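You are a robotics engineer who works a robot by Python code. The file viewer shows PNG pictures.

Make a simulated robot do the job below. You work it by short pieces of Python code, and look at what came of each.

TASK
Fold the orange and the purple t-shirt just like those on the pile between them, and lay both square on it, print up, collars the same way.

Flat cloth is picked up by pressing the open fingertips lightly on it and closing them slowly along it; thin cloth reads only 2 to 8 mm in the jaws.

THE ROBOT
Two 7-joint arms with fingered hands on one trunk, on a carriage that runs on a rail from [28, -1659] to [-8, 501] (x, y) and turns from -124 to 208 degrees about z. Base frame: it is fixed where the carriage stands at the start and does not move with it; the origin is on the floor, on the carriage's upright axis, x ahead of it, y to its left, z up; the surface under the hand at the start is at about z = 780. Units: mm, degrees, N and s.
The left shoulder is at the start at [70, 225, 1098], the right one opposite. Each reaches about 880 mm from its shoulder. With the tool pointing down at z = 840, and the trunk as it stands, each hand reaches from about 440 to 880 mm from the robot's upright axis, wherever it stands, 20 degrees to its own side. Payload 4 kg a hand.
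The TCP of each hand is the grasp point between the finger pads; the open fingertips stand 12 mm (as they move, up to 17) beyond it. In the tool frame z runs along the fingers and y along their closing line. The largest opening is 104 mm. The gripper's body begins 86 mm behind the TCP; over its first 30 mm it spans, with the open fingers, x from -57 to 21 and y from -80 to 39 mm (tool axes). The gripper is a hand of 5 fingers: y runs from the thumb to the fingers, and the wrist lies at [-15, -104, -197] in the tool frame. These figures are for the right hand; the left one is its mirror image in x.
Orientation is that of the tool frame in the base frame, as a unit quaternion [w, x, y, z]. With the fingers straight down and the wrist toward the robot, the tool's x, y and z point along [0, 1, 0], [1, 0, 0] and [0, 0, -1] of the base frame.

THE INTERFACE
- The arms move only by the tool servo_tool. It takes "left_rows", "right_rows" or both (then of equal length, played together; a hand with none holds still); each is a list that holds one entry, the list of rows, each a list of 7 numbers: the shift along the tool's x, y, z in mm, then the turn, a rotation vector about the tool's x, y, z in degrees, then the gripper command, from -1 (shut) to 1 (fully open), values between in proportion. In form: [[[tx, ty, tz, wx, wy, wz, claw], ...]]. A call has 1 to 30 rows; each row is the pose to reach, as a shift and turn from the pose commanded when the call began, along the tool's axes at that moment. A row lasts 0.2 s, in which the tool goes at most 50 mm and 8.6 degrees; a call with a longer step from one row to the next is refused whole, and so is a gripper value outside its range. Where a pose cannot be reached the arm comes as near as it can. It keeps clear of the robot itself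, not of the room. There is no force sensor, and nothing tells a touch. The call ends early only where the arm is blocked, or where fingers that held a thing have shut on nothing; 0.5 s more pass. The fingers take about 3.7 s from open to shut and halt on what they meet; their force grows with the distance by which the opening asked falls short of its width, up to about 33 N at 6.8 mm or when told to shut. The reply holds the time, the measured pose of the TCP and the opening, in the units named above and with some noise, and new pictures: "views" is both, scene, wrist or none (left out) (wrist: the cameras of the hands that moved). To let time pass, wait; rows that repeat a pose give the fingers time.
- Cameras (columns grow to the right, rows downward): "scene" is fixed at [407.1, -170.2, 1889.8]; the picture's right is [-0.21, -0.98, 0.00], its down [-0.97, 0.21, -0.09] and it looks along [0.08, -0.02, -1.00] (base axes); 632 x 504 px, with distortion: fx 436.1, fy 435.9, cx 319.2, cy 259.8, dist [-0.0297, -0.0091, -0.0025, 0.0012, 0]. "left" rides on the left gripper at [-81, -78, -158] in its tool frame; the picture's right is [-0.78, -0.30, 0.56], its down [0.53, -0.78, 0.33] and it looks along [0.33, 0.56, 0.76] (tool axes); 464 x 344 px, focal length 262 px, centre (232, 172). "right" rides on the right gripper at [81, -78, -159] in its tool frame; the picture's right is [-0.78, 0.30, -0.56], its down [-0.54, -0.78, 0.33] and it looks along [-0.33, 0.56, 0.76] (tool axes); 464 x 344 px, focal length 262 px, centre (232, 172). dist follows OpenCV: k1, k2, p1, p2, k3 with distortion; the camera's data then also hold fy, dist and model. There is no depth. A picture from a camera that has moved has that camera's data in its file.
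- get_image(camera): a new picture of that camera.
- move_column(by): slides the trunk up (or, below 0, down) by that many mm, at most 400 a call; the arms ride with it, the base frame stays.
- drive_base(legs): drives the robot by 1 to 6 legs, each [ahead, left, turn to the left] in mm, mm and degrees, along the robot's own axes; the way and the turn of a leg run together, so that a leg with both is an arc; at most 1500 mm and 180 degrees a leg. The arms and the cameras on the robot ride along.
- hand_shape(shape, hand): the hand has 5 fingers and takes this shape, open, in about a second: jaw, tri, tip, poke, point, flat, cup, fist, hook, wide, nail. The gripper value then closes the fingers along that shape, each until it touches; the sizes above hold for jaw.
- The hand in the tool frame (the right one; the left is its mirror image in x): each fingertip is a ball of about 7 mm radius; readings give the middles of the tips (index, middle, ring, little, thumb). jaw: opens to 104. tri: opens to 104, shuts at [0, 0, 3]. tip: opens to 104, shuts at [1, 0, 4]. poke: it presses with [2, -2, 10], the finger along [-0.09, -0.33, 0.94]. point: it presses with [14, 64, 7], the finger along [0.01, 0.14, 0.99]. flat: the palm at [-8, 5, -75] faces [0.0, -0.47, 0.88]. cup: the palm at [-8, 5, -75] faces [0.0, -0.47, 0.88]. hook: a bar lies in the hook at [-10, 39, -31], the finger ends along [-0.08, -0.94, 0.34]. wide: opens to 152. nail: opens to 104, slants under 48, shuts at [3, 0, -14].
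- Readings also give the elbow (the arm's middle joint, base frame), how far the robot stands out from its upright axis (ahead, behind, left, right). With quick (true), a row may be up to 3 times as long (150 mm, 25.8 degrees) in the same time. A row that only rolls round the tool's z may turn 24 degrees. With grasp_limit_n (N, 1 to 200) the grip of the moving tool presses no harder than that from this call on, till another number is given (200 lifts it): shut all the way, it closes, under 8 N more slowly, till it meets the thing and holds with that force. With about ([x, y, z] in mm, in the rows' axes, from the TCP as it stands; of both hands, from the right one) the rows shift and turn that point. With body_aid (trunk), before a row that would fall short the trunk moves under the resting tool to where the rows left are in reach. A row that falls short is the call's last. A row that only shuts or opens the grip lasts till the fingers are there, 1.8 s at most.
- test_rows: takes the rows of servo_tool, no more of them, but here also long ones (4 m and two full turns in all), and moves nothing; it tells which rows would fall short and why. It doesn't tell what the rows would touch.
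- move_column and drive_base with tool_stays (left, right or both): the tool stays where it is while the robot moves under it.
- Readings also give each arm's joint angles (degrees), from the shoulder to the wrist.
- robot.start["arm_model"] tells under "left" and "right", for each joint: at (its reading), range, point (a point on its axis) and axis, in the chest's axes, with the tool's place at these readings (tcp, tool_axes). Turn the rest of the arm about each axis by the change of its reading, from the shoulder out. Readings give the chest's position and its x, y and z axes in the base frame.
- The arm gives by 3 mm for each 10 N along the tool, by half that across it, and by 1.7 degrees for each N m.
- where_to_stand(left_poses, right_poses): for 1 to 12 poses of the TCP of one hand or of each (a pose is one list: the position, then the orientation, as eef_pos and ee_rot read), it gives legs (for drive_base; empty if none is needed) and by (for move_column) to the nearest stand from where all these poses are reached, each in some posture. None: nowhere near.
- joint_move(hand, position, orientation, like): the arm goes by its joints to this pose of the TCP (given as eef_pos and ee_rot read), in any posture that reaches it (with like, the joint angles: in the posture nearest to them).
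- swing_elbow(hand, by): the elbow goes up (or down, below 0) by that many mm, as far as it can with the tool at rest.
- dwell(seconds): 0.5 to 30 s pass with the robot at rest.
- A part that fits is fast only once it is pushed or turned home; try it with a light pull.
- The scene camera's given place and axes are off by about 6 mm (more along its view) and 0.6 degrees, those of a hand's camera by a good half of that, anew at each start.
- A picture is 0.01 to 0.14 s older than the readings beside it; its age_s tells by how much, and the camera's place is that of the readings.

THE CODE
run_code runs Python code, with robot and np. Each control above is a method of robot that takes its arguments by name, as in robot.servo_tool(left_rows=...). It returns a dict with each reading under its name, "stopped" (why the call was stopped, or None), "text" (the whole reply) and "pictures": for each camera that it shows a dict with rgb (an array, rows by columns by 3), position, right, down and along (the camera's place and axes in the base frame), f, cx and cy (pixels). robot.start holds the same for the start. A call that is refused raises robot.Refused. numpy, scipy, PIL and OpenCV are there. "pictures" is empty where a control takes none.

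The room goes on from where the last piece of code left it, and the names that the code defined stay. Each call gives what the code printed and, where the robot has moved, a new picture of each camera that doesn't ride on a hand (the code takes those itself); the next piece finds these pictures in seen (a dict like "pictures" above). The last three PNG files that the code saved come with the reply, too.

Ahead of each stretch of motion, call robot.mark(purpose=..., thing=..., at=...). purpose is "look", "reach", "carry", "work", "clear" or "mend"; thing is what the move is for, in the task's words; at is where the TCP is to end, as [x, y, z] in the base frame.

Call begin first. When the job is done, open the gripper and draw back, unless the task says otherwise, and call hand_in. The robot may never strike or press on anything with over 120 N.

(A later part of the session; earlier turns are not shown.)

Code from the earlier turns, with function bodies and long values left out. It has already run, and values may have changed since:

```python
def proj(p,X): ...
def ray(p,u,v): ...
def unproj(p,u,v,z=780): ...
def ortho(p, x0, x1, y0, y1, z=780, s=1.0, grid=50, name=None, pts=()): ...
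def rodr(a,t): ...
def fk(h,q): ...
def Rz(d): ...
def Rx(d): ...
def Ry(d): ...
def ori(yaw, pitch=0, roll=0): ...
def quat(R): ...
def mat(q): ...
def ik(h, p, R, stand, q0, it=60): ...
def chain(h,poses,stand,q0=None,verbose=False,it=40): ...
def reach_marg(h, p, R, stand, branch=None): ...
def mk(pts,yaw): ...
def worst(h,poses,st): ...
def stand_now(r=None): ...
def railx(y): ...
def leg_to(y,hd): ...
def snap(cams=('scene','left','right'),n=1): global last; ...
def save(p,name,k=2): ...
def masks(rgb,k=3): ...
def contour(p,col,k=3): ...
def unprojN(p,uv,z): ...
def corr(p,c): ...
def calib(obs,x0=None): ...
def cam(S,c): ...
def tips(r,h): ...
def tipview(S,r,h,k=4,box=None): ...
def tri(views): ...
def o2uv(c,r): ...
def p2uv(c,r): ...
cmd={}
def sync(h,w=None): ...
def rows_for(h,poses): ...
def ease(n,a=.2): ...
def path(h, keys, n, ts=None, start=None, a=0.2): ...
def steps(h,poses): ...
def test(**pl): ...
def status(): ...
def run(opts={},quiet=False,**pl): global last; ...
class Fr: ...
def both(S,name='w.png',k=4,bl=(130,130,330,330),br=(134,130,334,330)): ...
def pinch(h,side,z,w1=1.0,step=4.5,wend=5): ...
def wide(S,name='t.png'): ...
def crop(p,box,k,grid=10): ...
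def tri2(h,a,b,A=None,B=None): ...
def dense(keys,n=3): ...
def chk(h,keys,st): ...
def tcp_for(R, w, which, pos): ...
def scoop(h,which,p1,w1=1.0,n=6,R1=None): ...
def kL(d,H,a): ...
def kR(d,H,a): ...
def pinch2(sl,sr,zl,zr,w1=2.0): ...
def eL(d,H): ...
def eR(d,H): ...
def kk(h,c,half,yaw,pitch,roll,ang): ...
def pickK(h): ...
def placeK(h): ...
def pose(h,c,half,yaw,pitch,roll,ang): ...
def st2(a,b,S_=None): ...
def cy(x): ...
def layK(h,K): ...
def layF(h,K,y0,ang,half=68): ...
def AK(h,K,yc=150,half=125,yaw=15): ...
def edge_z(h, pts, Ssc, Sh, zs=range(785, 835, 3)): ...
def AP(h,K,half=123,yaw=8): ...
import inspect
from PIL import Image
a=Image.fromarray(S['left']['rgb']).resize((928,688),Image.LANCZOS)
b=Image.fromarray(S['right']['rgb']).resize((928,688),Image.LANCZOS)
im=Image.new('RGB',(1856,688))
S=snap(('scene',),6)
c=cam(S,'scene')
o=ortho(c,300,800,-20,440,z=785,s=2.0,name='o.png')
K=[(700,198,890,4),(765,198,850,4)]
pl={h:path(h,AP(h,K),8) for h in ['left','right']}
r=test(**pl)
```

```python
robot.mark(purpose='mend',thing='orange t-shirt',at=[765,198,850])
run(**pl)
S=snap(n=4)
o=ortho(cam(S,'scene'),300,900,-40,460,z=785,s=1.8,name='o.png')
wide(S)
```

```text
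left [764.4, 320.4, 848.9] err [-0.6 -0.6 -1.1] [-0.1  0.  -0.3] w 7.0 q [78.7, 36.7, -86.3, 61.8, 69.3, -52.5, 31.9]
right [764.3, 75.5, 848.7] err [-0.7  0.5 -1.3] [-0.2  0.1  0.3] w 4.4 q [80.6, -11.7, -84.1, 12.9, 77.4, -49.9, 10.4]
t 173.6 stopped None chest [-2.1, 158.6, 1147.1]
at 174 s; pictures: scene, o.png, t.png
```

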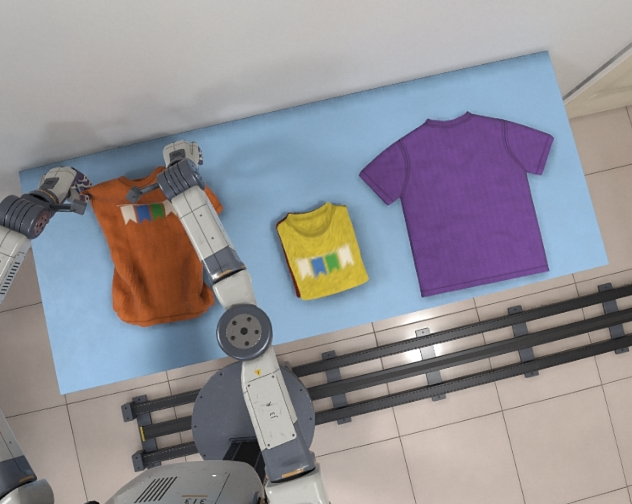

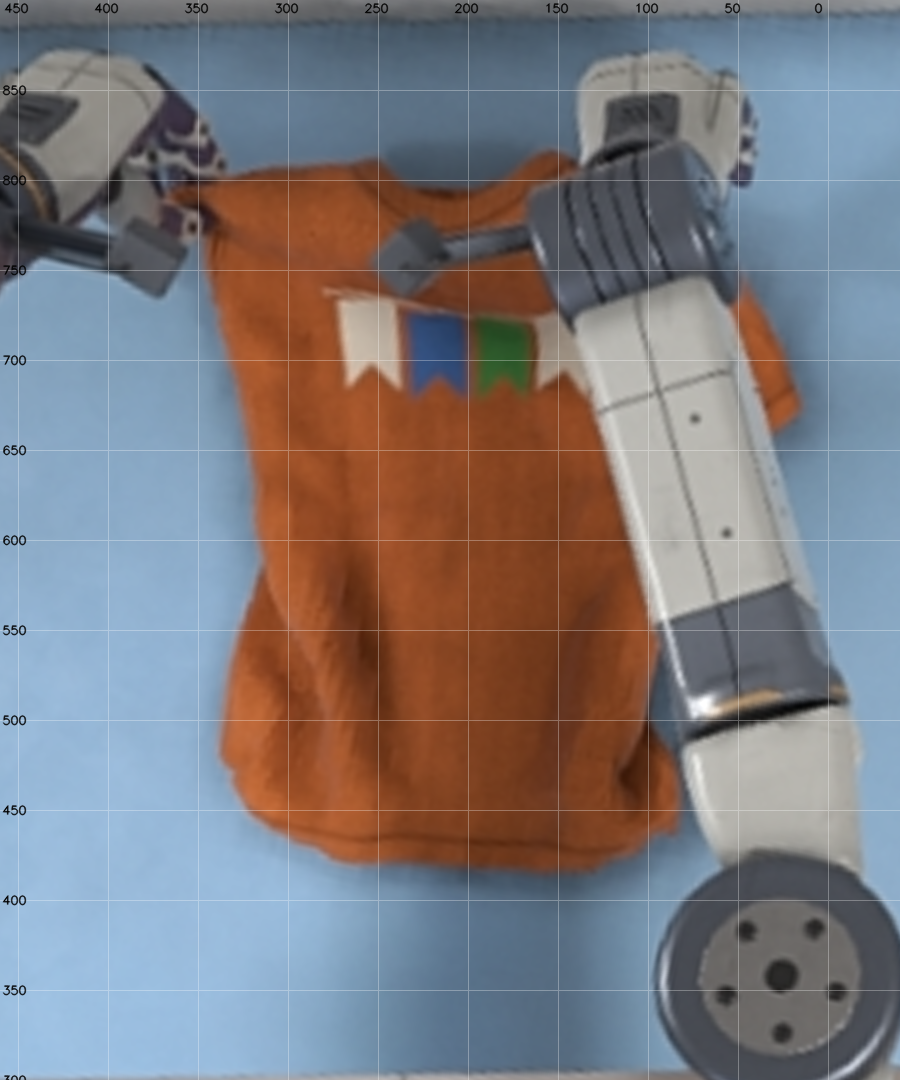

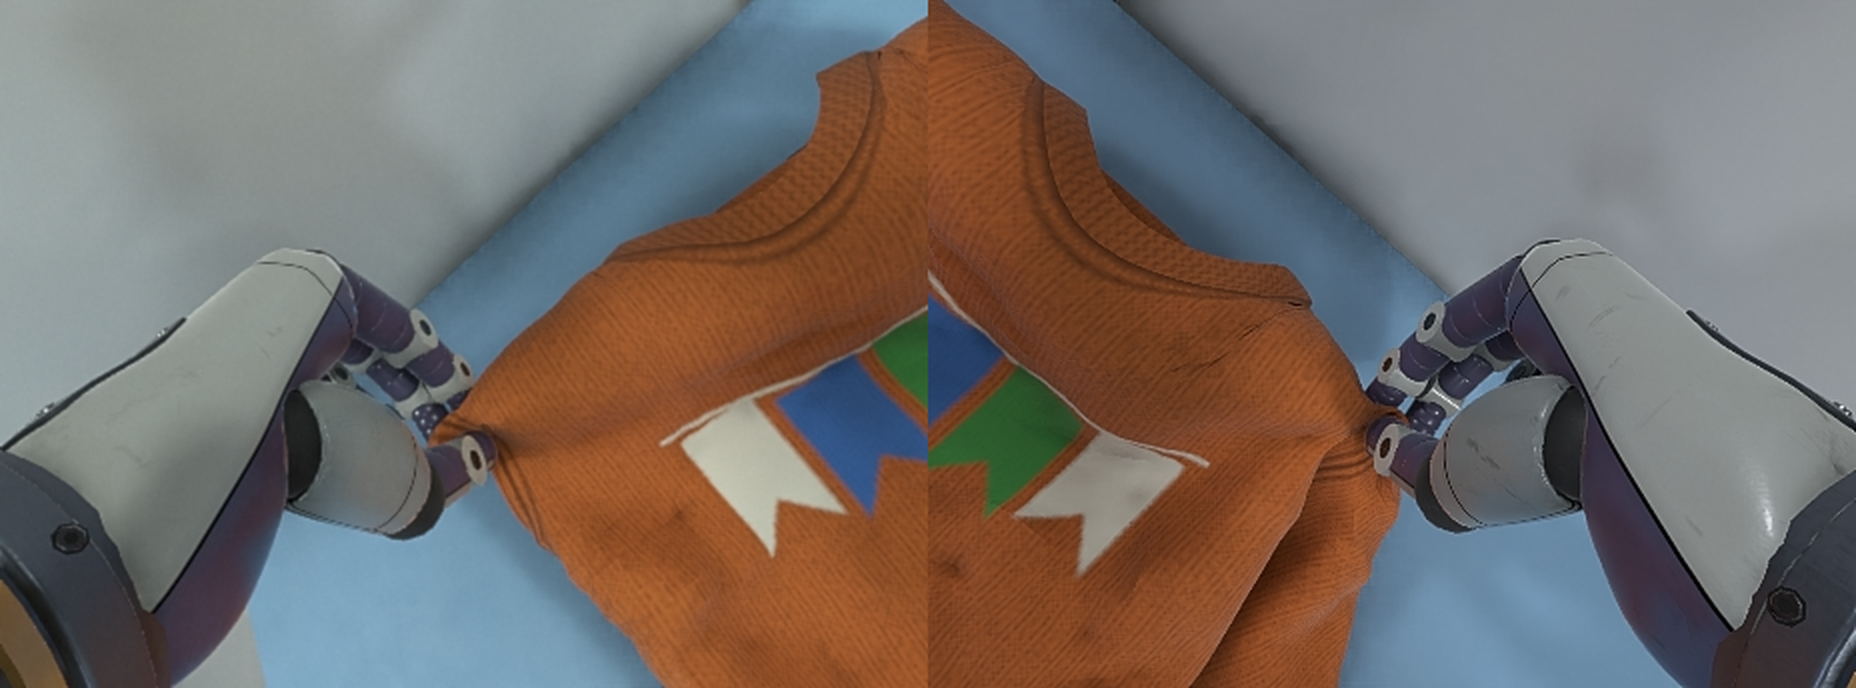

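```python
for K in ([(778,198,803,-6)],[(780,198,803,-10)],[(776,198,803,-12)]):
    pl={h:path(h,AP(h,K),4) for h in ['left','right']}
    r=test(**pl); print(K,r['text'][:200])
```

```text
left steps (np.float64(14.3), np.float64(2.9))
right steps (np.float64(14.3), np.float64(2.9))
every row is in reach
left fingertips at the last pose, as now bent (base frame): [[788.0, 314.0, 800.0], [788.0, 330.0, 800.0], [786.0, 347.0, 801.0], [789.0, 362.0, 813.0], [771.0, 320.0, 801.0]]
right fingertips at the last pose, as now bent (base frame): [[788.0, 84.0, 799.0], [787.0, 66.0, 799.0], [786.0, 48.0, 801.0], [789.0, 33.0, 813.0], [776.0, 76.0, 802.0]]
[(778, 198, 803, -6)] every row is in reach
left fingertips at the last pose, as now bent (base frame): [[788.0, 314.0, 800.0], [788.0, 330.0, 800.0], [786.0, 347.0, 801.0], [789.0, 362.0, 813.0], [771.0, 320.0, 801.0]]
ri
left steps (np.float64(14.4), np.float64(4.1))
right steps (np.float64(14.4), np.float64(4.1))
every row is in reach
left fingertips at the last pose, as now bent (base frame): [[790.0, 314.0, 800.0], [790.0, 330.0, 800.0], [788.0, 347.0, 802.0], [790.0, 362.0, 813.0], [773.0, 320.0, 800.0]]
right fingertips at the last pose, as now bent (base frame): [[790.0, 84.0, 799.0], [790.0, 66.0, 800.0], [788.0, 48.0, 801.0], [790.0, 33.0, 813.0], [778.0, 76.0, 802.0]]
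[(780, 198, 803, -10)] every row is in reach
left fingertips at the last pose, as now bent (base frame): [[790.0, 314.0, 800.0], [790.0, 330.0, 800.0], [788.0, 347.0, 802.0], [790.0, 362.0, 813.0], [773.0, 320.0, 800.0]]
ri
left steps (np.float64(14.1), np.float64(4.7))
right steps (np.float64(14.1), np.float64(4.7))
every row is in reach
left fingertips at the last pose, as now bent (base frame): [[786.0, 314.0, 801.0], [786.0, 330.0, 801.0], [784.0, 347.0, 802.0], [786.0, 362.0, 813.0], [769.0, 320.0, 800.0]]
right fingertips at the last pose, as now bent (base frame): [[786.0, 84.0, 800.0], [786.0, 66.0, 800.0], [784.0, 48.0, 802.0], [786.0, 33.0, 813.0], [774.0, 76.0, 802.0]]
[(776, 198, 803, -12)] every row is in reach
left fingertips at the last pose, as now bent (base frame): [[786.0, 314.0, 801.0], [786.0, 330.0, 801.0], [784.0, 347.0, 802.0], [786.0, 362.0, 813.0], [769.0, 320.0, 800.0]]
ri
at 174 s; pictures: scene
```

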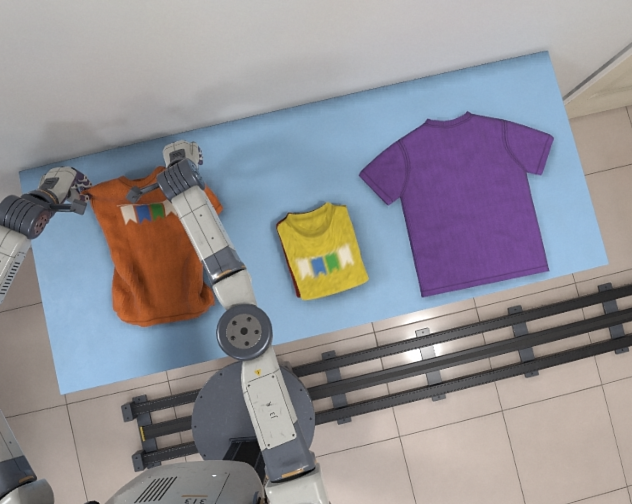

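```python
pl={h:path(h,AP(h,[(780,198,805,-8)]),4) for h in ['left','right']}
robot.mark(purpose='mend',thing='orange t-shirt',at=[780,198,805])
run(**pl)
pl={}
for h in ['left','right']:
    p,R,w=cmd[h]
    pl[h]=path(h,[(p+[0,0,4],R,22),(p+[-4,0,25],R,38),(p+[-12,0,60],R,42)],7)
robot.mark(purpose='clear',thing='orange t-shirt',at=[768,198,865])
run(**pl)
S=snap(n=4)
o=ortho(cam(S,'scene'),300,900,-40,460,z=785,s=1.8,name='o.png')
wide(S)
```

```text
left [779.6, 321.0, 804.4] err [-0.4  0.  -0.6] [-0.1  0.2 -0.1] w 6.8 q [72.7, 38.6, -88.4, 64.8, 53.5, -37.0, 44.7]
right [779.9, 75.1, 804.3] err [-0.1  0.1 -0.7] [-0.1 -0.   0.2] w 4.4 q [74.8, -3.3, -90.2, 28.8, 64.9, -34.0, 27.8]
t 175.3 stopped None chest [-2.4, 158.8, 1147.2]
left [767.8, 321.1, 864.0] err [-0.2  0.1 -1. ] [ 0.   0.3 -0.1] w 40.5 q [77.0, 42.8, -86.2, 73.4, 54.7, -44.5, 45.0]
right [768.0, 74.9, 864.5] err [ 0.  -0.1 -0.5] [-0.1 -0.   0.2] w 39.2 q [81.2, 4.0, -92.7, 45.1, 62.4, -41.0, 38.2]
t 177.4 stopped None chest [-2.2, 158.6, 1146.6]
at 177 s; pictures: scene, o.png, t.png
```

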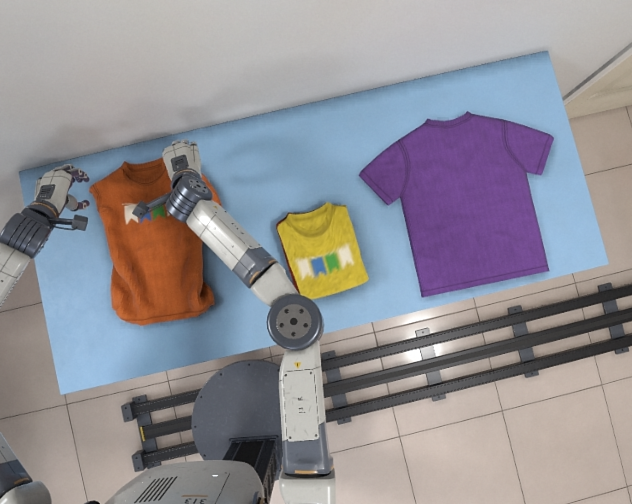

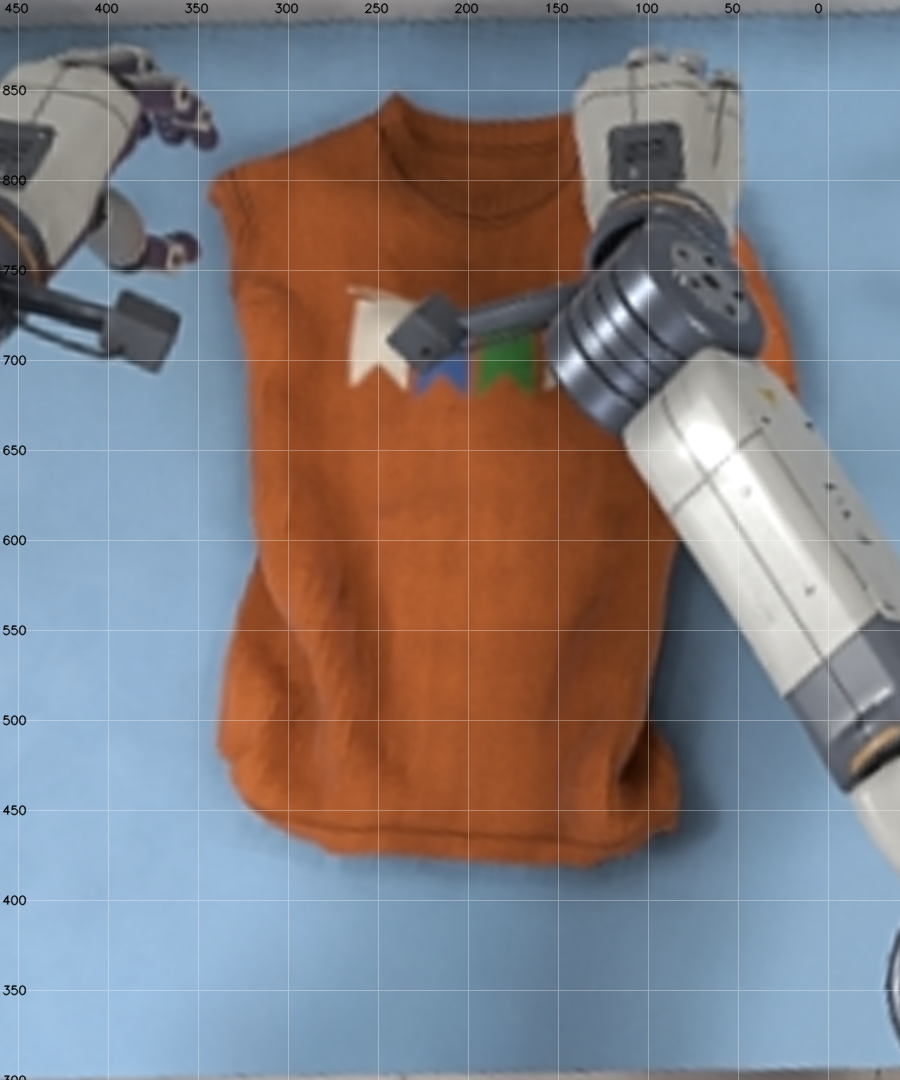

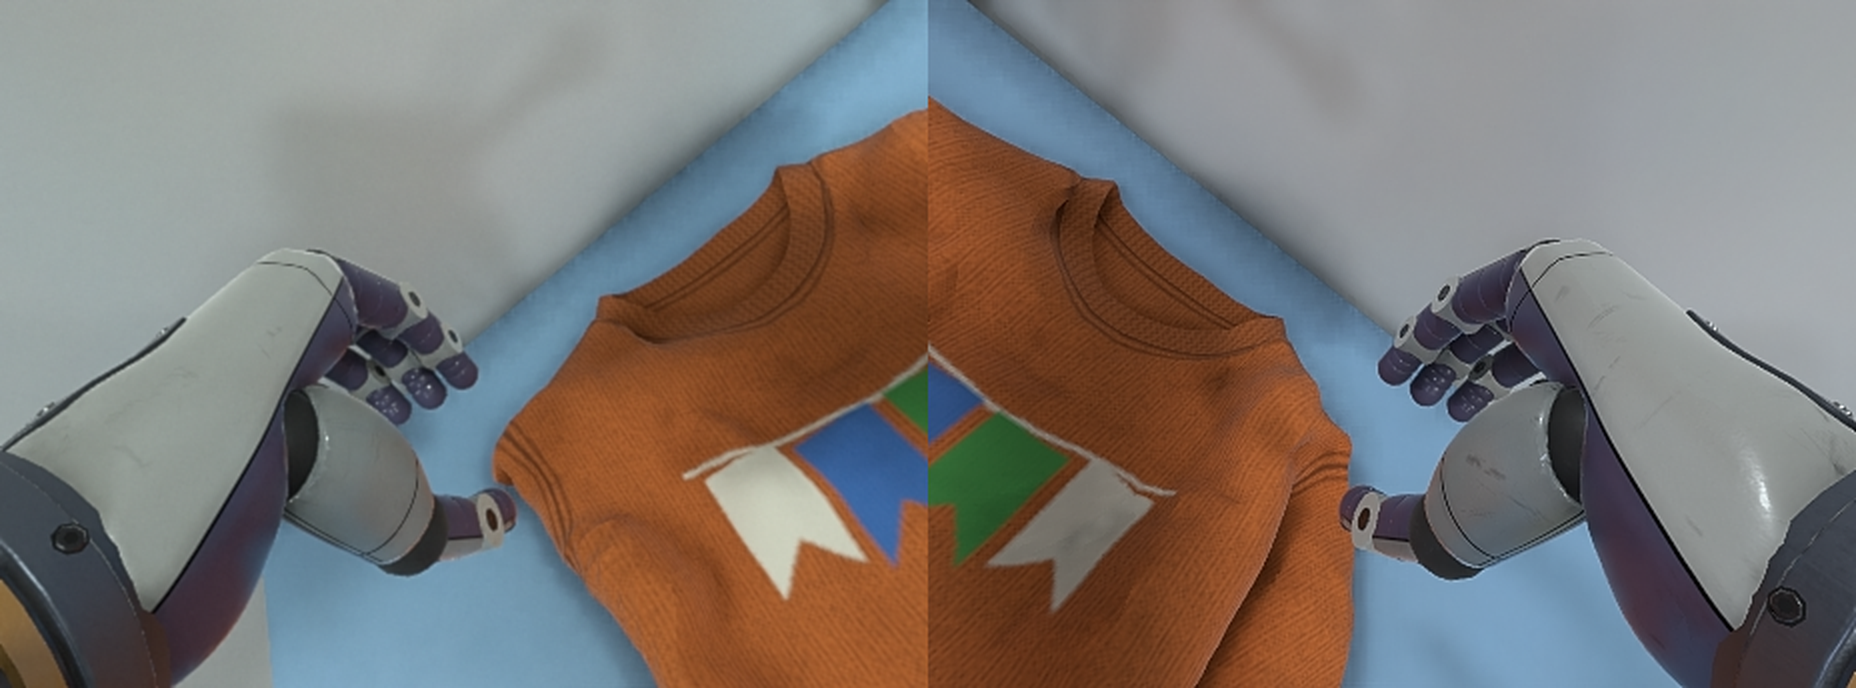

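```python
import itertools,time
t0=time.time()
def best(keysL,keysR,ys,hds,zs):
    out=[]
    for y,hd,z in itertools.product(ys,hds,zs):
        a=chk('left',keysL,(0,y,hd,z)) if keysL else 999
        b=chk('right',keysR,(0,y,hd,z)) if keysR else 999
        out.append((min(a,b),a,b,y,hd,z))
    out.sort(reverse=True)
    return out
kL=[((450,315,793),(-26,-3,4)),((390,345,850),(-26,0,4)),((365,355,800),(-26,5,4))]
kR=[((440,100,793),(26,-3,4)),((390,55,850),(26,0,4)),((365,40,800),(26,5,4))]
print(chk('left',kL,(0,159,-8,1145)),chk('right',kR,(0,159,-8,1145)),time.time()-t0)
print(chk('left',kL,(0,159,-8,1237)),chk('right',kR,(0,159,-8,1237)),time.time()-t0)
print(chk('left',kL,(0,200,0,1237)),chk('right',kR,(0,200,0,1237)),time.time()-t0)
print(chk('left',kL,(0,200,0,1300)),chk('right',kR,(0,200,0,1300)),time.time()-t0)
```

```text
-77 9 0.1470026969909668
5 18 0.26294612884521484
10 12 0.379774808883667
18 20 0.49390220642089844
at 177 s; pictures: none, as the robot has not moved
```

```python
for z in (1237,1260,1280,1300,1330):
    print(z,chk('left',kL,(0,159,-8,z)),chk('right',kR,(0,159,-8,z)))
print(stand_now())
print(robot.start['arm_model']['right'])
```

```text
1237 5 18
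1260 8 20
1280 11 23
1300 14 26
1330 19 30
(-2.2, 158.6, np.float64(-8.238678342170406), 1146.6)
{'at': [79.74, 38.46, -54.21, 105.55, -123.75, 100.37, -127.71], 'range': [[-66.0, 170.0], [-23.0, 147.0], [-147.0, 147.0], [2.0, 144.0], [-164.0, 164.0], [-115.0, 115.0], [-172.0, 172.0]], 'point': [[70.0, -155.0, 0.0], [70.0, -225.0, 0.0], [148.6, -288.4, -14.2], [344.0, -423.8, -37.7], [400.2, -352.6, 13.9], [481.1, -183.2, 123.9], [514.2, -183.1, 79.9]], 'axis': [[0.0, -1.0, 0.0], [-0.1781, 0.0, -0.984], [0.7706, -0.6219, -0.1395], [-0.2134, -0.4579, 0.863], [0.3721, 0.7787, 0.5052], [-0.6325, 0.611, -0.476], [0.6013, 0.0, -0.799]], 'slides': [False, False, False, False, False, False, False], 'tcp': [585.4, -168.2, -73.5], 'tool_axes': [[-0.0006, 1.0, -0.0004], [1.0, 0.0006, -0.0007], [-0.0007, -0.0004, -1.0]]}
at 177 s; pictures: none, as the robot has not moved
```

```python
robot.mark(purpose='mend',thing='orange t-shirt hem corners',at=[430,210,865])
last=robot.move_column(by=130); sync('left',40); sync('right',40)
pl={'left':path('left',[(np.array([425,335,865.]),ori(-26,-3,4),42)],12),
    'right':path('right',[(np.array([420,85,865.]),ori(26,-3,4),42)],12)}
r=test(**pl)
if 'short' not in r['text']:
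    run(**pl)
    S=snap(n=4)
    o=ortho(cam(S,'scene'),300,900,-40,460,z=785,s=1.8,name='o.png')
    wide(S)
```

```text
left steps (np.float64(35.7), np.float64(1.9))
right steps (np.float64(36.2), np.float64(1.8))
every row is in reach
left fingertips at the last pose, as now bent (base frame): [[448.0, 317.0, 862.0], [455.0, 333.0, 863.0], [462.0, 347.0, 869.0], [471.0, 359.0, 882.0], [400.0, 347.0, 860.0]]
right fingertips at the last pose, as now bent (base frame): [[442.0, 104.0, 864.0], [449.0, 88.0, 863.0], [457.0, 73.0, 865.0], [465.0, 59.0, 877.0], [394.0, 74.0, 862.0]]
left [424.7, 334.8, 864.9] err [-0.3 -0.2 -0.1] [ 0.  -0.3  0.1] w 41.4 q [49.8, 70.4, -95.8, 130.6, 5.3, -51.9, 73.3]
right [419.0, 85.7, 865.7] err [-1.   0.7  0.7] [-0.3 -0.  -0.4] w 39.6 q [63.5, 35.5, -103.5, 117.6, 18.8, -54.5, 72.8]
t 182.6 stopped None chest [-2.1, 158.7, 1276.3]
at 183 s; pictures: scene, o.png, t.png
```

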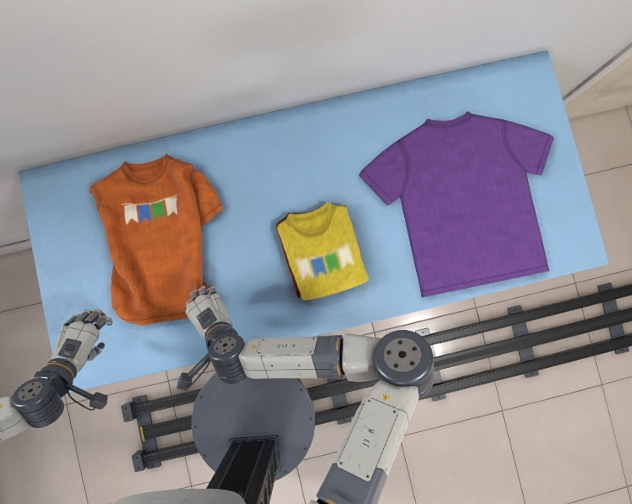

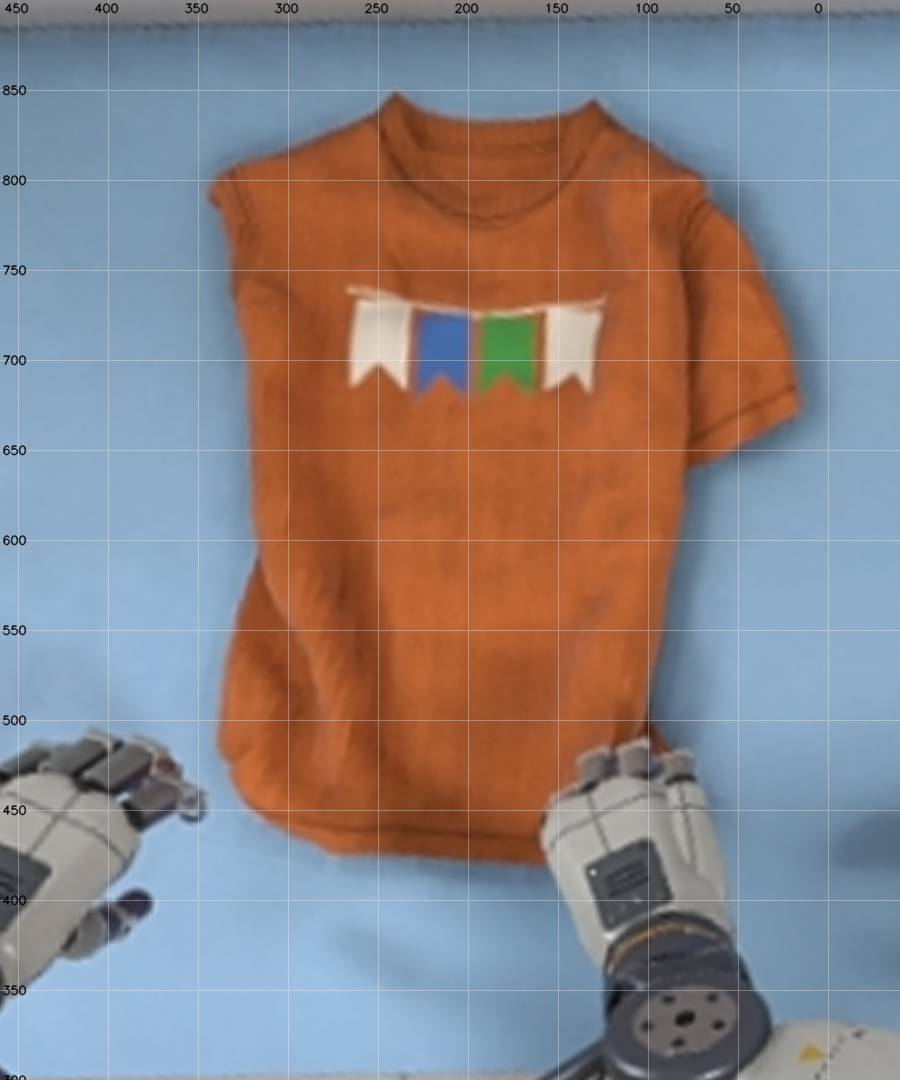

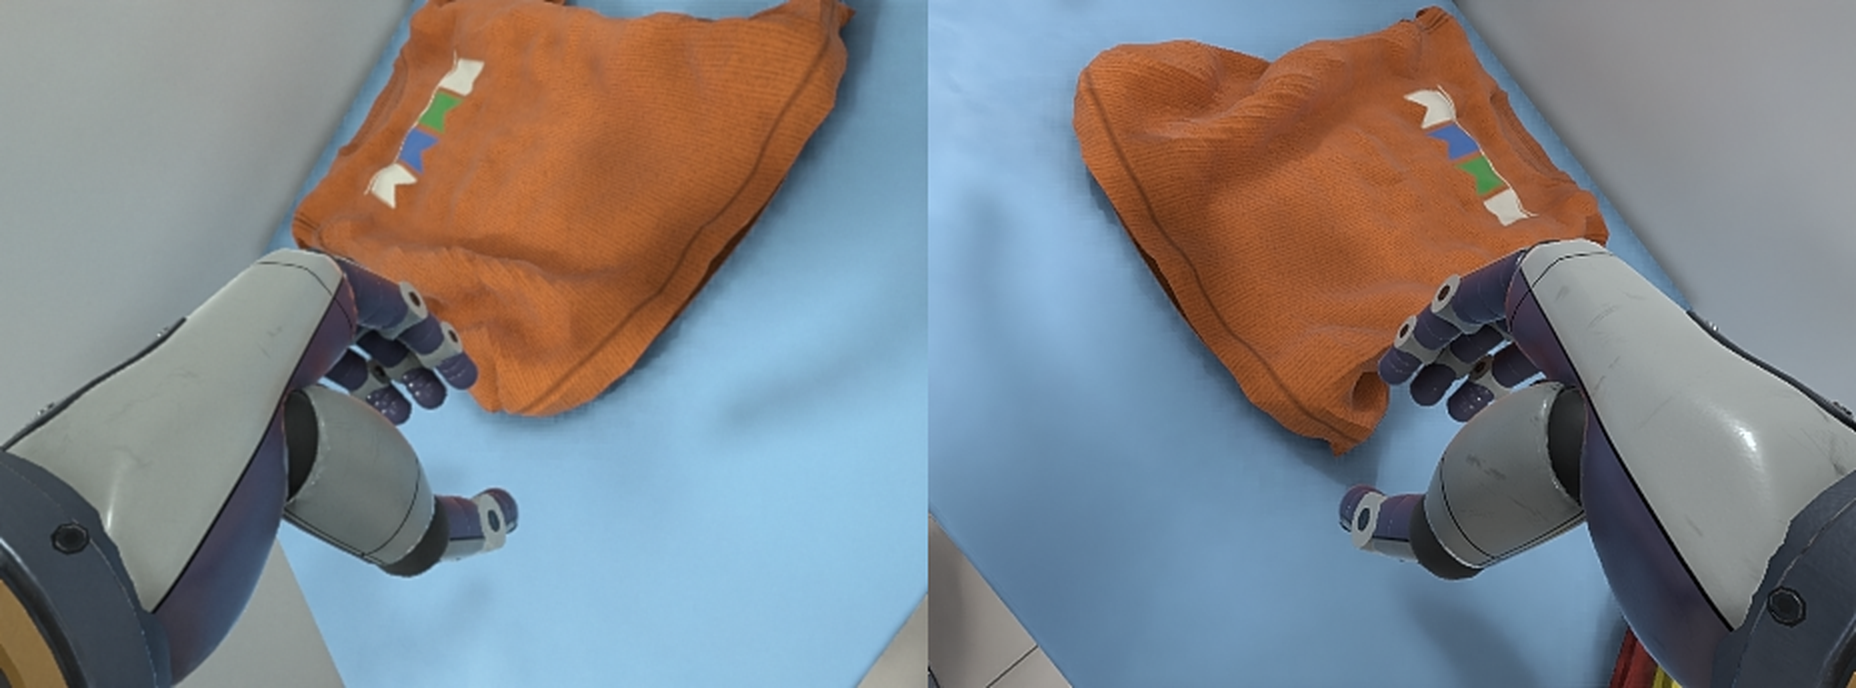

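```python
S=snap(n=6)
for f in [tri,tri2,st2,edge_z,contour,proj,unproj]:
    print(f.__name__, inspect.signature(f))
a=crop(S['left'],(200,0,440,220),4); b=crop(S['right'],(50,10,290,240),4)
print(type(a))
a.save('a.png') if hasattr(a,'save') else Image.fromarray(a).save('a.png')
b.save('b.png') if hasattr(b,'save') else Image.fromarray(b).save('b.png')
```

```text
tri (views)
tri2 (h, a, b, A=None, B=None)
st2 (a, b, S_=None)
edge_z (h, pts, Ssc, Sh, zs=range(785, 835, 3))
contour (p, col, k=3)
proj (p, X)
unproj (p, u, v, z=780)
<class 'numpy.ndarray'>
at 183 s; pictures: a.png, b.png
```

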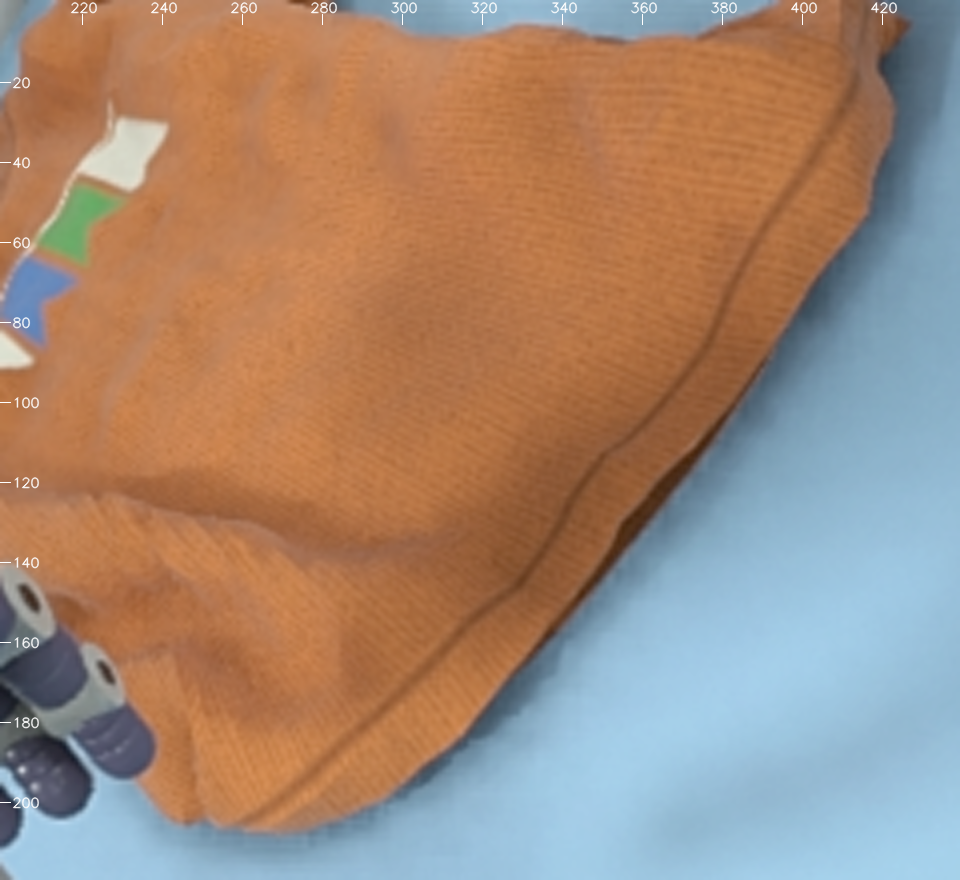

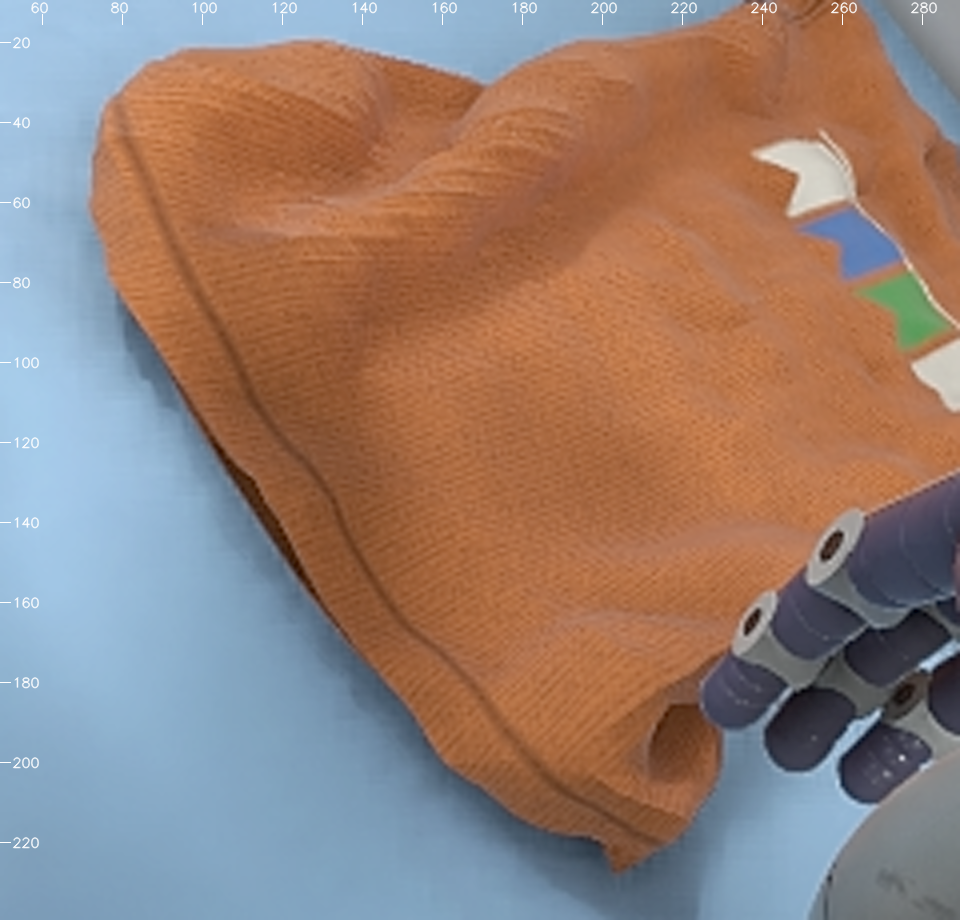

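```python
cl,cr,cs=cam(S,'left'),cam(S,'right'),cam(S,'scene')
print(cl['position'],cr['position'])
for nm,c,pts in [('L stitch',cl,[(262,205),(290,180),(329,146),(351,113),(376,87),(392,52),(412,22)]),
                 ('L edge',cl,[(270,208),(311,187),(337,158),(355,130),(375,110),(391,88),(416,52),(422,28),(426,6)]),
                 ('L under',cl,[(350,142),(370,118)]),
                 ('R stitch',cr,[(79,35),(95,75),(113,110),(133,135),(160,175),(185,202),(212,220)]),
                 ('R edge',cr,[(72,60),(78,82),(100,116),(113,129),(135,168),(160,199),(185,216),(203,227),(229,200)])]:
    print(nm)
    for p in pts:
        print(p,[np.round(unproj(c,p[0],p[1],z)[:2]).tolist() for z in (783,795,810,825)])
```

```text
[ 300.22472558  288.01855606 1015.78545192] [ 305.72256952  112.68208079 1024.68964287]
L stitch
(262, 205) [[466.0, 325.0], [458.0, 323.0], [447.0, 321.0], [436.0, 318.0]]
(290, 180) [[455.0, 286.0], [447.0, 286.0], [437.0, 286.0], [427.0, 286.0]]
(329, 146) [[440.0, 237.0], [433.0, 240.0], [424.0, 243.0], [415.0, 246.0]]
(351, 113) [[441.0, 199.0], [434.0, 204.0], [425.0, 209.0], [416.0, 215.0]]
(376, 87) [[435.0, 168.0], [428.0, 174.0], [419.0, 182.0], [411.0, 190.0]]
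(392, 52) [[442.0, 131.0], [435.0, 139.0], [426.0, 149.0], [417.0, 159.0]]
(412, 22) [[443.0, 99.0], [436.0, 108.0], [427.0, 121.0], [417.0, 133.0]]
L edge
(270, 208) [[456.0, 322.0], [448.0, 320.0], [438.0, 318.0], [428.0, 316.0]]
(311, 187) [[431.0, 280.0], [424.0, 281.0], [416.0, 281.0], [407.0, 282.0]]
(337, 158) [[426.0, 244.0], [419.0, 246.0], [411.0, 249.0], [403.0, 252.0]]
(355, 130) [[427.0, 213.0], [421.0, 217.0], [413.0, 222.0], [404.0, 227.0]]
(375, 110) [[422.0, 190.0], [416.0, 195.0], [408.0, 201.0], [400.0, 207.0]]
(391, 88) [[422.0, 166.0], [416.0, 172.0], [408.0, 180.0], [400.0, 188.0]]
(416, 52) [[422.0, 128.0], [416.0, 137.0], [408.0, 147.0], [400.0, 157.0]]
(422, 28) [[431.0, 104.0], [424.0, 114.0], [416.0, 126.0], [407.0, 137.0]]
(426, 6) [[441.0, 82.0], [433.0, 92.0], [424.0, 106.0], [415.0, 119.0]]
L under
(350, 142) [[424.0, 226.0], [418.0, 229.0], [410.0, 233.0], [402.0, 237.0]]
(370, 118) [[422.0, 198.0], [416.0, 203.0], [408.0, 209.0], [400.0, 214.0]]
R stitch
(79, 35) [[463.0, 330.0], [455.0, 319.0], [445.0, 306.0], [436.0, 292.0]]
(95, 75) [[448.0, 279.0], [441.0, 271.0], [432.0, 261.0], [423.0, 250.0]]
(113, 110) [[440.0, 236.0], [433.0, 230.0], [425.0, 223.0], [416.0, 215.0]]
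(133, 135) [[440.0, 204.0], [433.0, 199.0], [425.0, 193.0], [417.0, 188.0]]
(160, 175) [[436.0, 154.0], [430.0, 152.0], [422.0, 149.0], [414.0, 147.0]]
(185, 202) [[440.0, 116.0], [433.0, 116.0], [425.0, 116.0], [416.0, 116.0]]
(212, 220) [[452.0, 84.0], [445.0, 85.0], [436.0, 87.0], [427.0, 89.0]]
R edge
(72, 60) [[438.0, 302.0], [431.0, 292.0], [423.0, 280.0], [415.0, 269.0]]
(78, 82) [[428.0, 276.0], [422.0, 268.0], [414.0, 258.0], [407.0, 248.0]]
(100, 116) [[424.0, 235.0], [418.0, 229.0], [411.0, 221.0], [404.0, 214.0]]
(113, 129) [[427.0, 218.0], [421.0, 212.0], [413.0, 206.0], [406.0, 199.0]]
(135, 168) [[420.0, 172.0], [414.0, 170.0], [407.0, 166.0], [400.0, 162.0]]
(160, 199) [[420.0, 134.0], [414.0, 133.0], [407.0, 131.0], [400.0, 130.0]]
(185, 216) [[430.0, 105.0], [424.0, 106.0], [416.0, 106.0], [408.0, 106.0]]
(203, 227) [[438.0, 85.0], [432.0, 86.0], [424.0, 88.0], [415.0, 90.0]]
(229, 200) [[486.0, 88.0], [477.0, 89.0], [466.0, 90.0], [455.0, 92.0]]
at 183 s; pictures: none, as the robot has not moved
```

```python
a=ortho(cl,380,880,20,380,z=790,s=2.0); b=ortho(cr,380,880,20,380,z=790,s=2.0)
Image.fromarray(np.hstack([a,b])).save('a.png')
o=ortho(cs,300,900,-900,-50,z=785,s=1.5,name='o.png')
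```

```text
at 183 s; pictures: a.png, o.png
```

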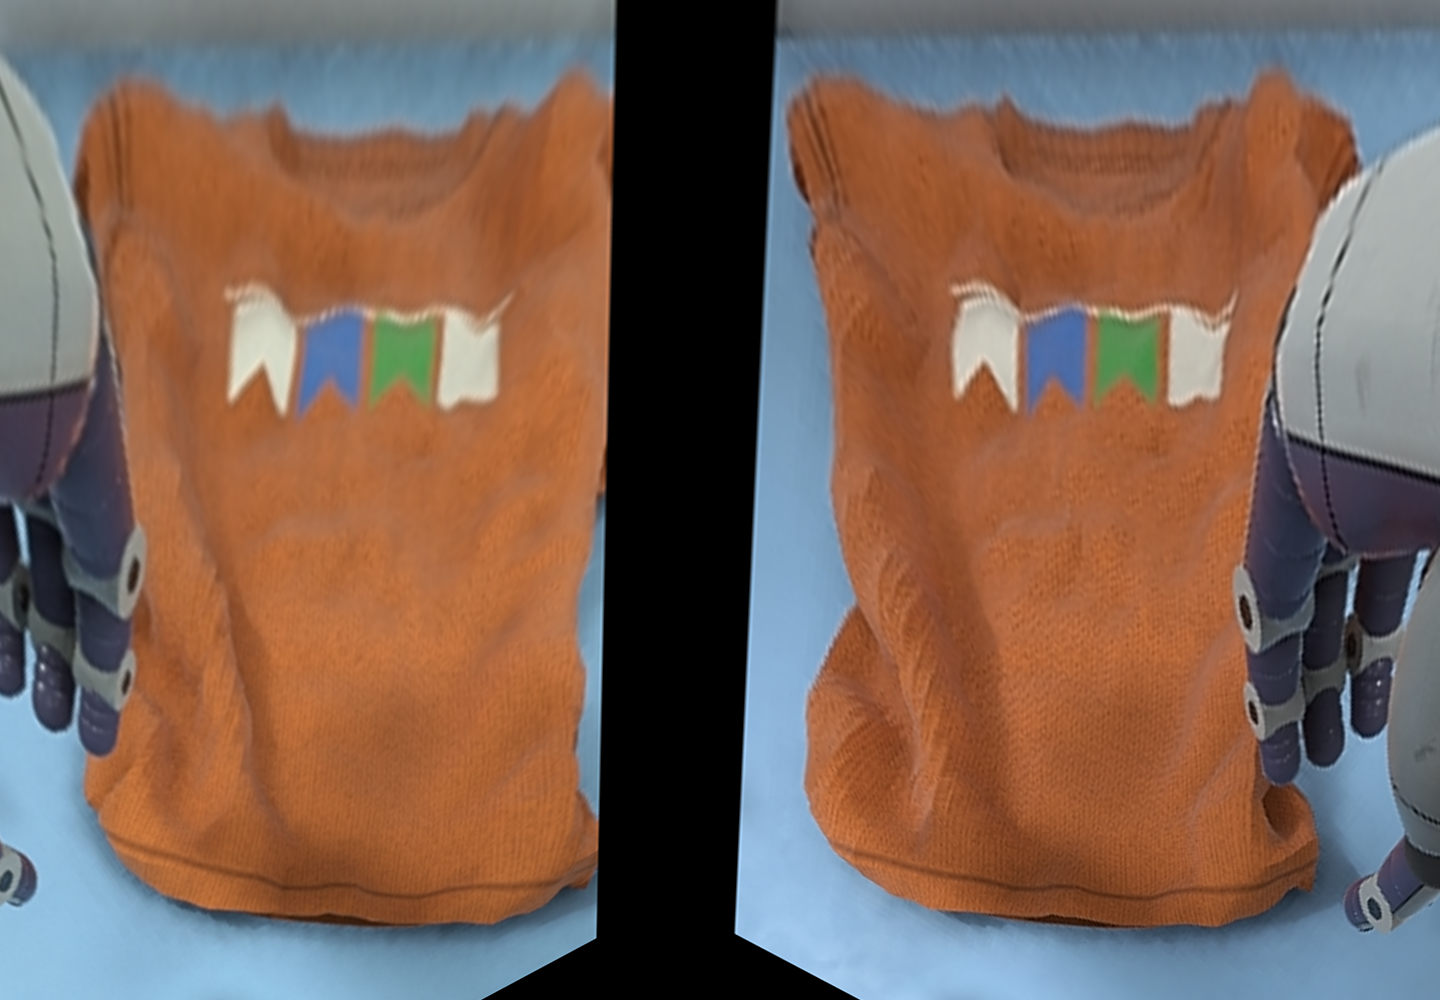

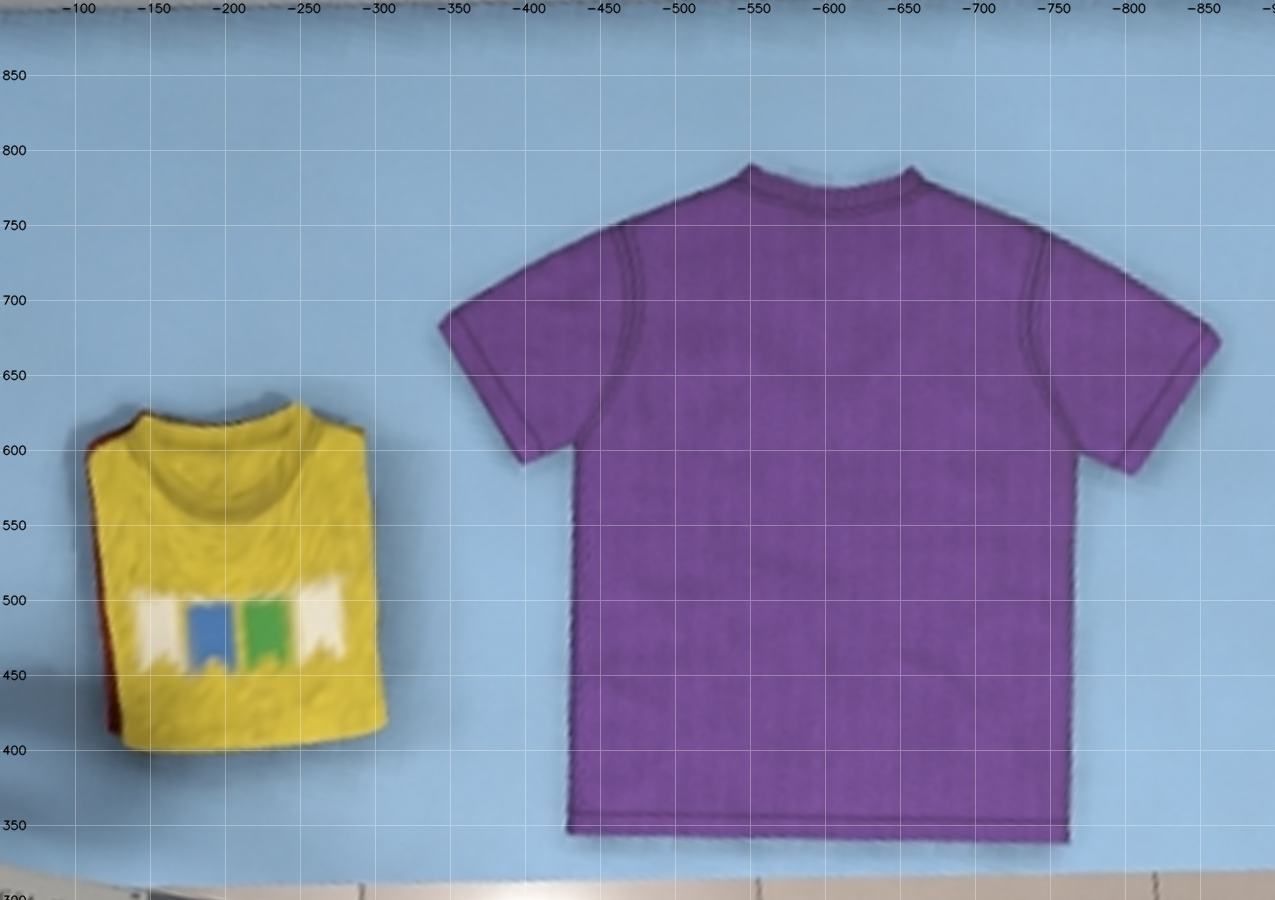

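```python
RL=ori(-30,-1,4); RR=ori(38,-1,4); w0=32
pL=tcp_for(RL,w0,'thumb',(427,308,788)); pR=tcp_for(RR,w0,'thumb',(425,80,788))
pL[2]=792; pR[2]=792
print(pL,pR)
pl={'left':path('left',[(pL+[0,0,22],RL,w0),(pL,RL,w0)],7),'right':path('right',[(pR+[0,0,22],RR,w0),(pR,RR,w0)],7)}
r=test(**pl)
if 'short' not in r['text']:
    robot.mark(purpose='mend',thing='orange t-shirt hem corners',at=[float(x) for x in pR])
    run(**pl)
    S=snap(n=2); wide(S)
```

```text
[446.75069696 296.33112193 792.        ] [443.21793665  93.94128867 792.        ]
left steps (np.float64(16.4), np.float64(0.9))
right steps (np.float64(16.4), np.float64(2.5))
every row is in reach
left fingertips at the last pose, as now bent (base frame): [[469.0, 277.0, 788.0], [477.0, 292.0, 789.0], [485.0, 306.0, 795.0], [494.0, 318.0, 808.0], [422.0, 311.0, 788.0]]
right fingertips at the last pose, as now bent (base frame): [[461.0, 117.0, 790.0], [471.0, 103.0, 789.0], [482.0, 90.0, 791.0], [493.0, 78.0, 803.0], [420.0, 77.0, 790.0]]
left [447.2, 296.1, 793.2] err [ 0.4 -0.2  1.2] [ 0.2 -0.7 -0.1] w 32.1 q [47.5, 57.4, -97.7, 115.6, 3.7, -47.8, 72.3]
right [442.7, 95.0, 795.3] err [-0.5  1.1  3.3] [-0.1 -0.1 -0.1] w 31.9 q [63.4, 29.5, -109.4, 100.3, 24.9, -35.5, 59.9]
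t 184.5 stopped None chest [-3.2, 158.6, 1278.0]
at 185 s; pictures: scene, t.png
```

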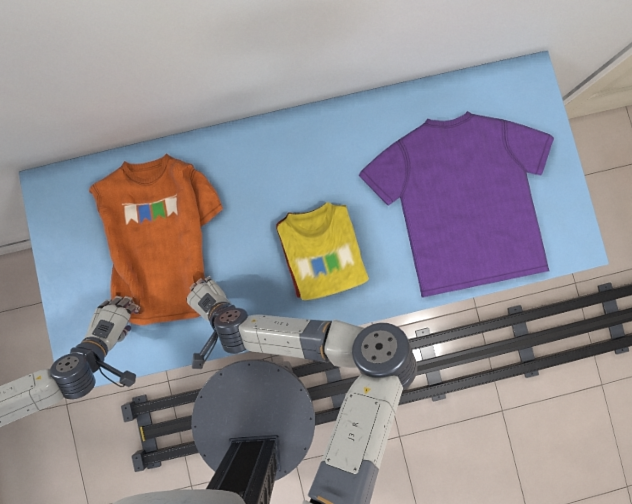

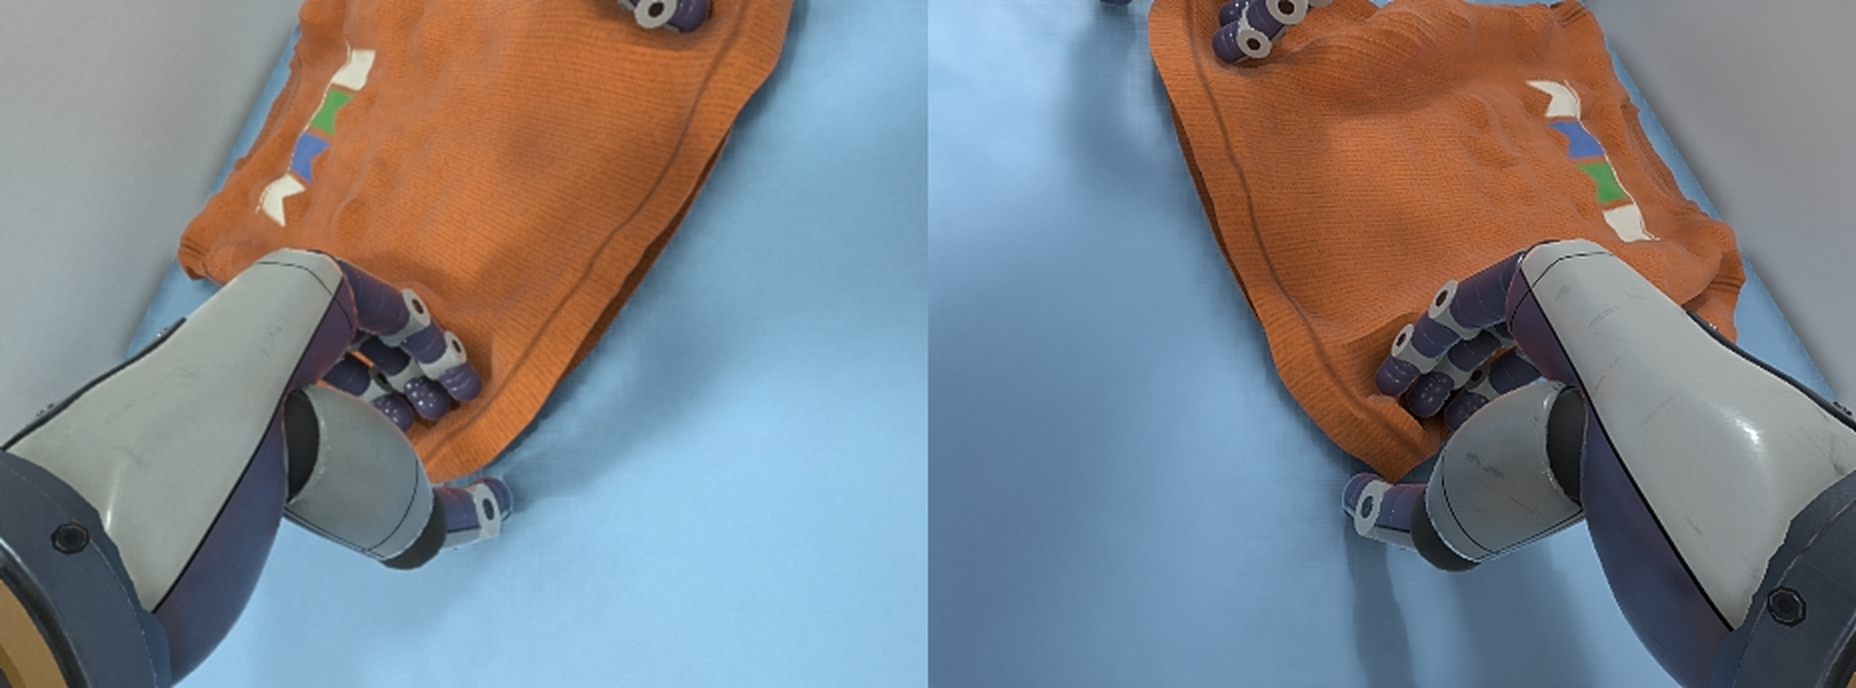

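```python
pl=pinch2(0.1,0.1,791.5,792,1.0)
robot.mark(purpose='mend',thing='orange t-shirt hem corners',at=[443,94,792])
run(**pl)
pl={h:path(h,[(cmd[h][0]+[-22,-6,30],None,None)],4) for h in ['left','right']}
run(**pl)
S=snap(n=3); wide(S)
o=ortho(cam(S,'scene'),300,900,-40,460,z=785,s=1.8,name='o.png')
```

```text
left [448.3, 295.5, 792.9] err [ 0.4 -0.2  1.4] [ 0.2 -0.3 -0.1] w 11.2 q [47.8, 57.3, -97.7, 115.4, 4.5, -47.6, 71.9]
right [443.6, 95.6, 795.3] err [-0.7  0.8  3.3] [-0.2 -0.1 -0.1] w 9.9 q [63.5, 29.4, -109.5, 100.1, 25.1, -35.4, 59.8]
t 187.7 stopped None chest [-3.0, 158.7, 1277.8]
left [426.1, 289.8, 821.6] err [0.2 0.1 0.1] [ 0.2 -0.2 -0.1] w 8.4 q [49.3, 59.4, -98.5, 123.0, 5.0, -53.1, 72.2]
right [421.5, 89.6, 823.7] err [-0.8  0.8  1.7] [-0.2 -0.1 -0.1] w 7.3 q [64.8, 33.2, -108.6, 108.5, 24.8, -40.2, 60.5]
t 189.2 stopped None chest [-2.3, 158.7, 1277.6]
at 189 s; pictures: scene, t.png, o.png
```

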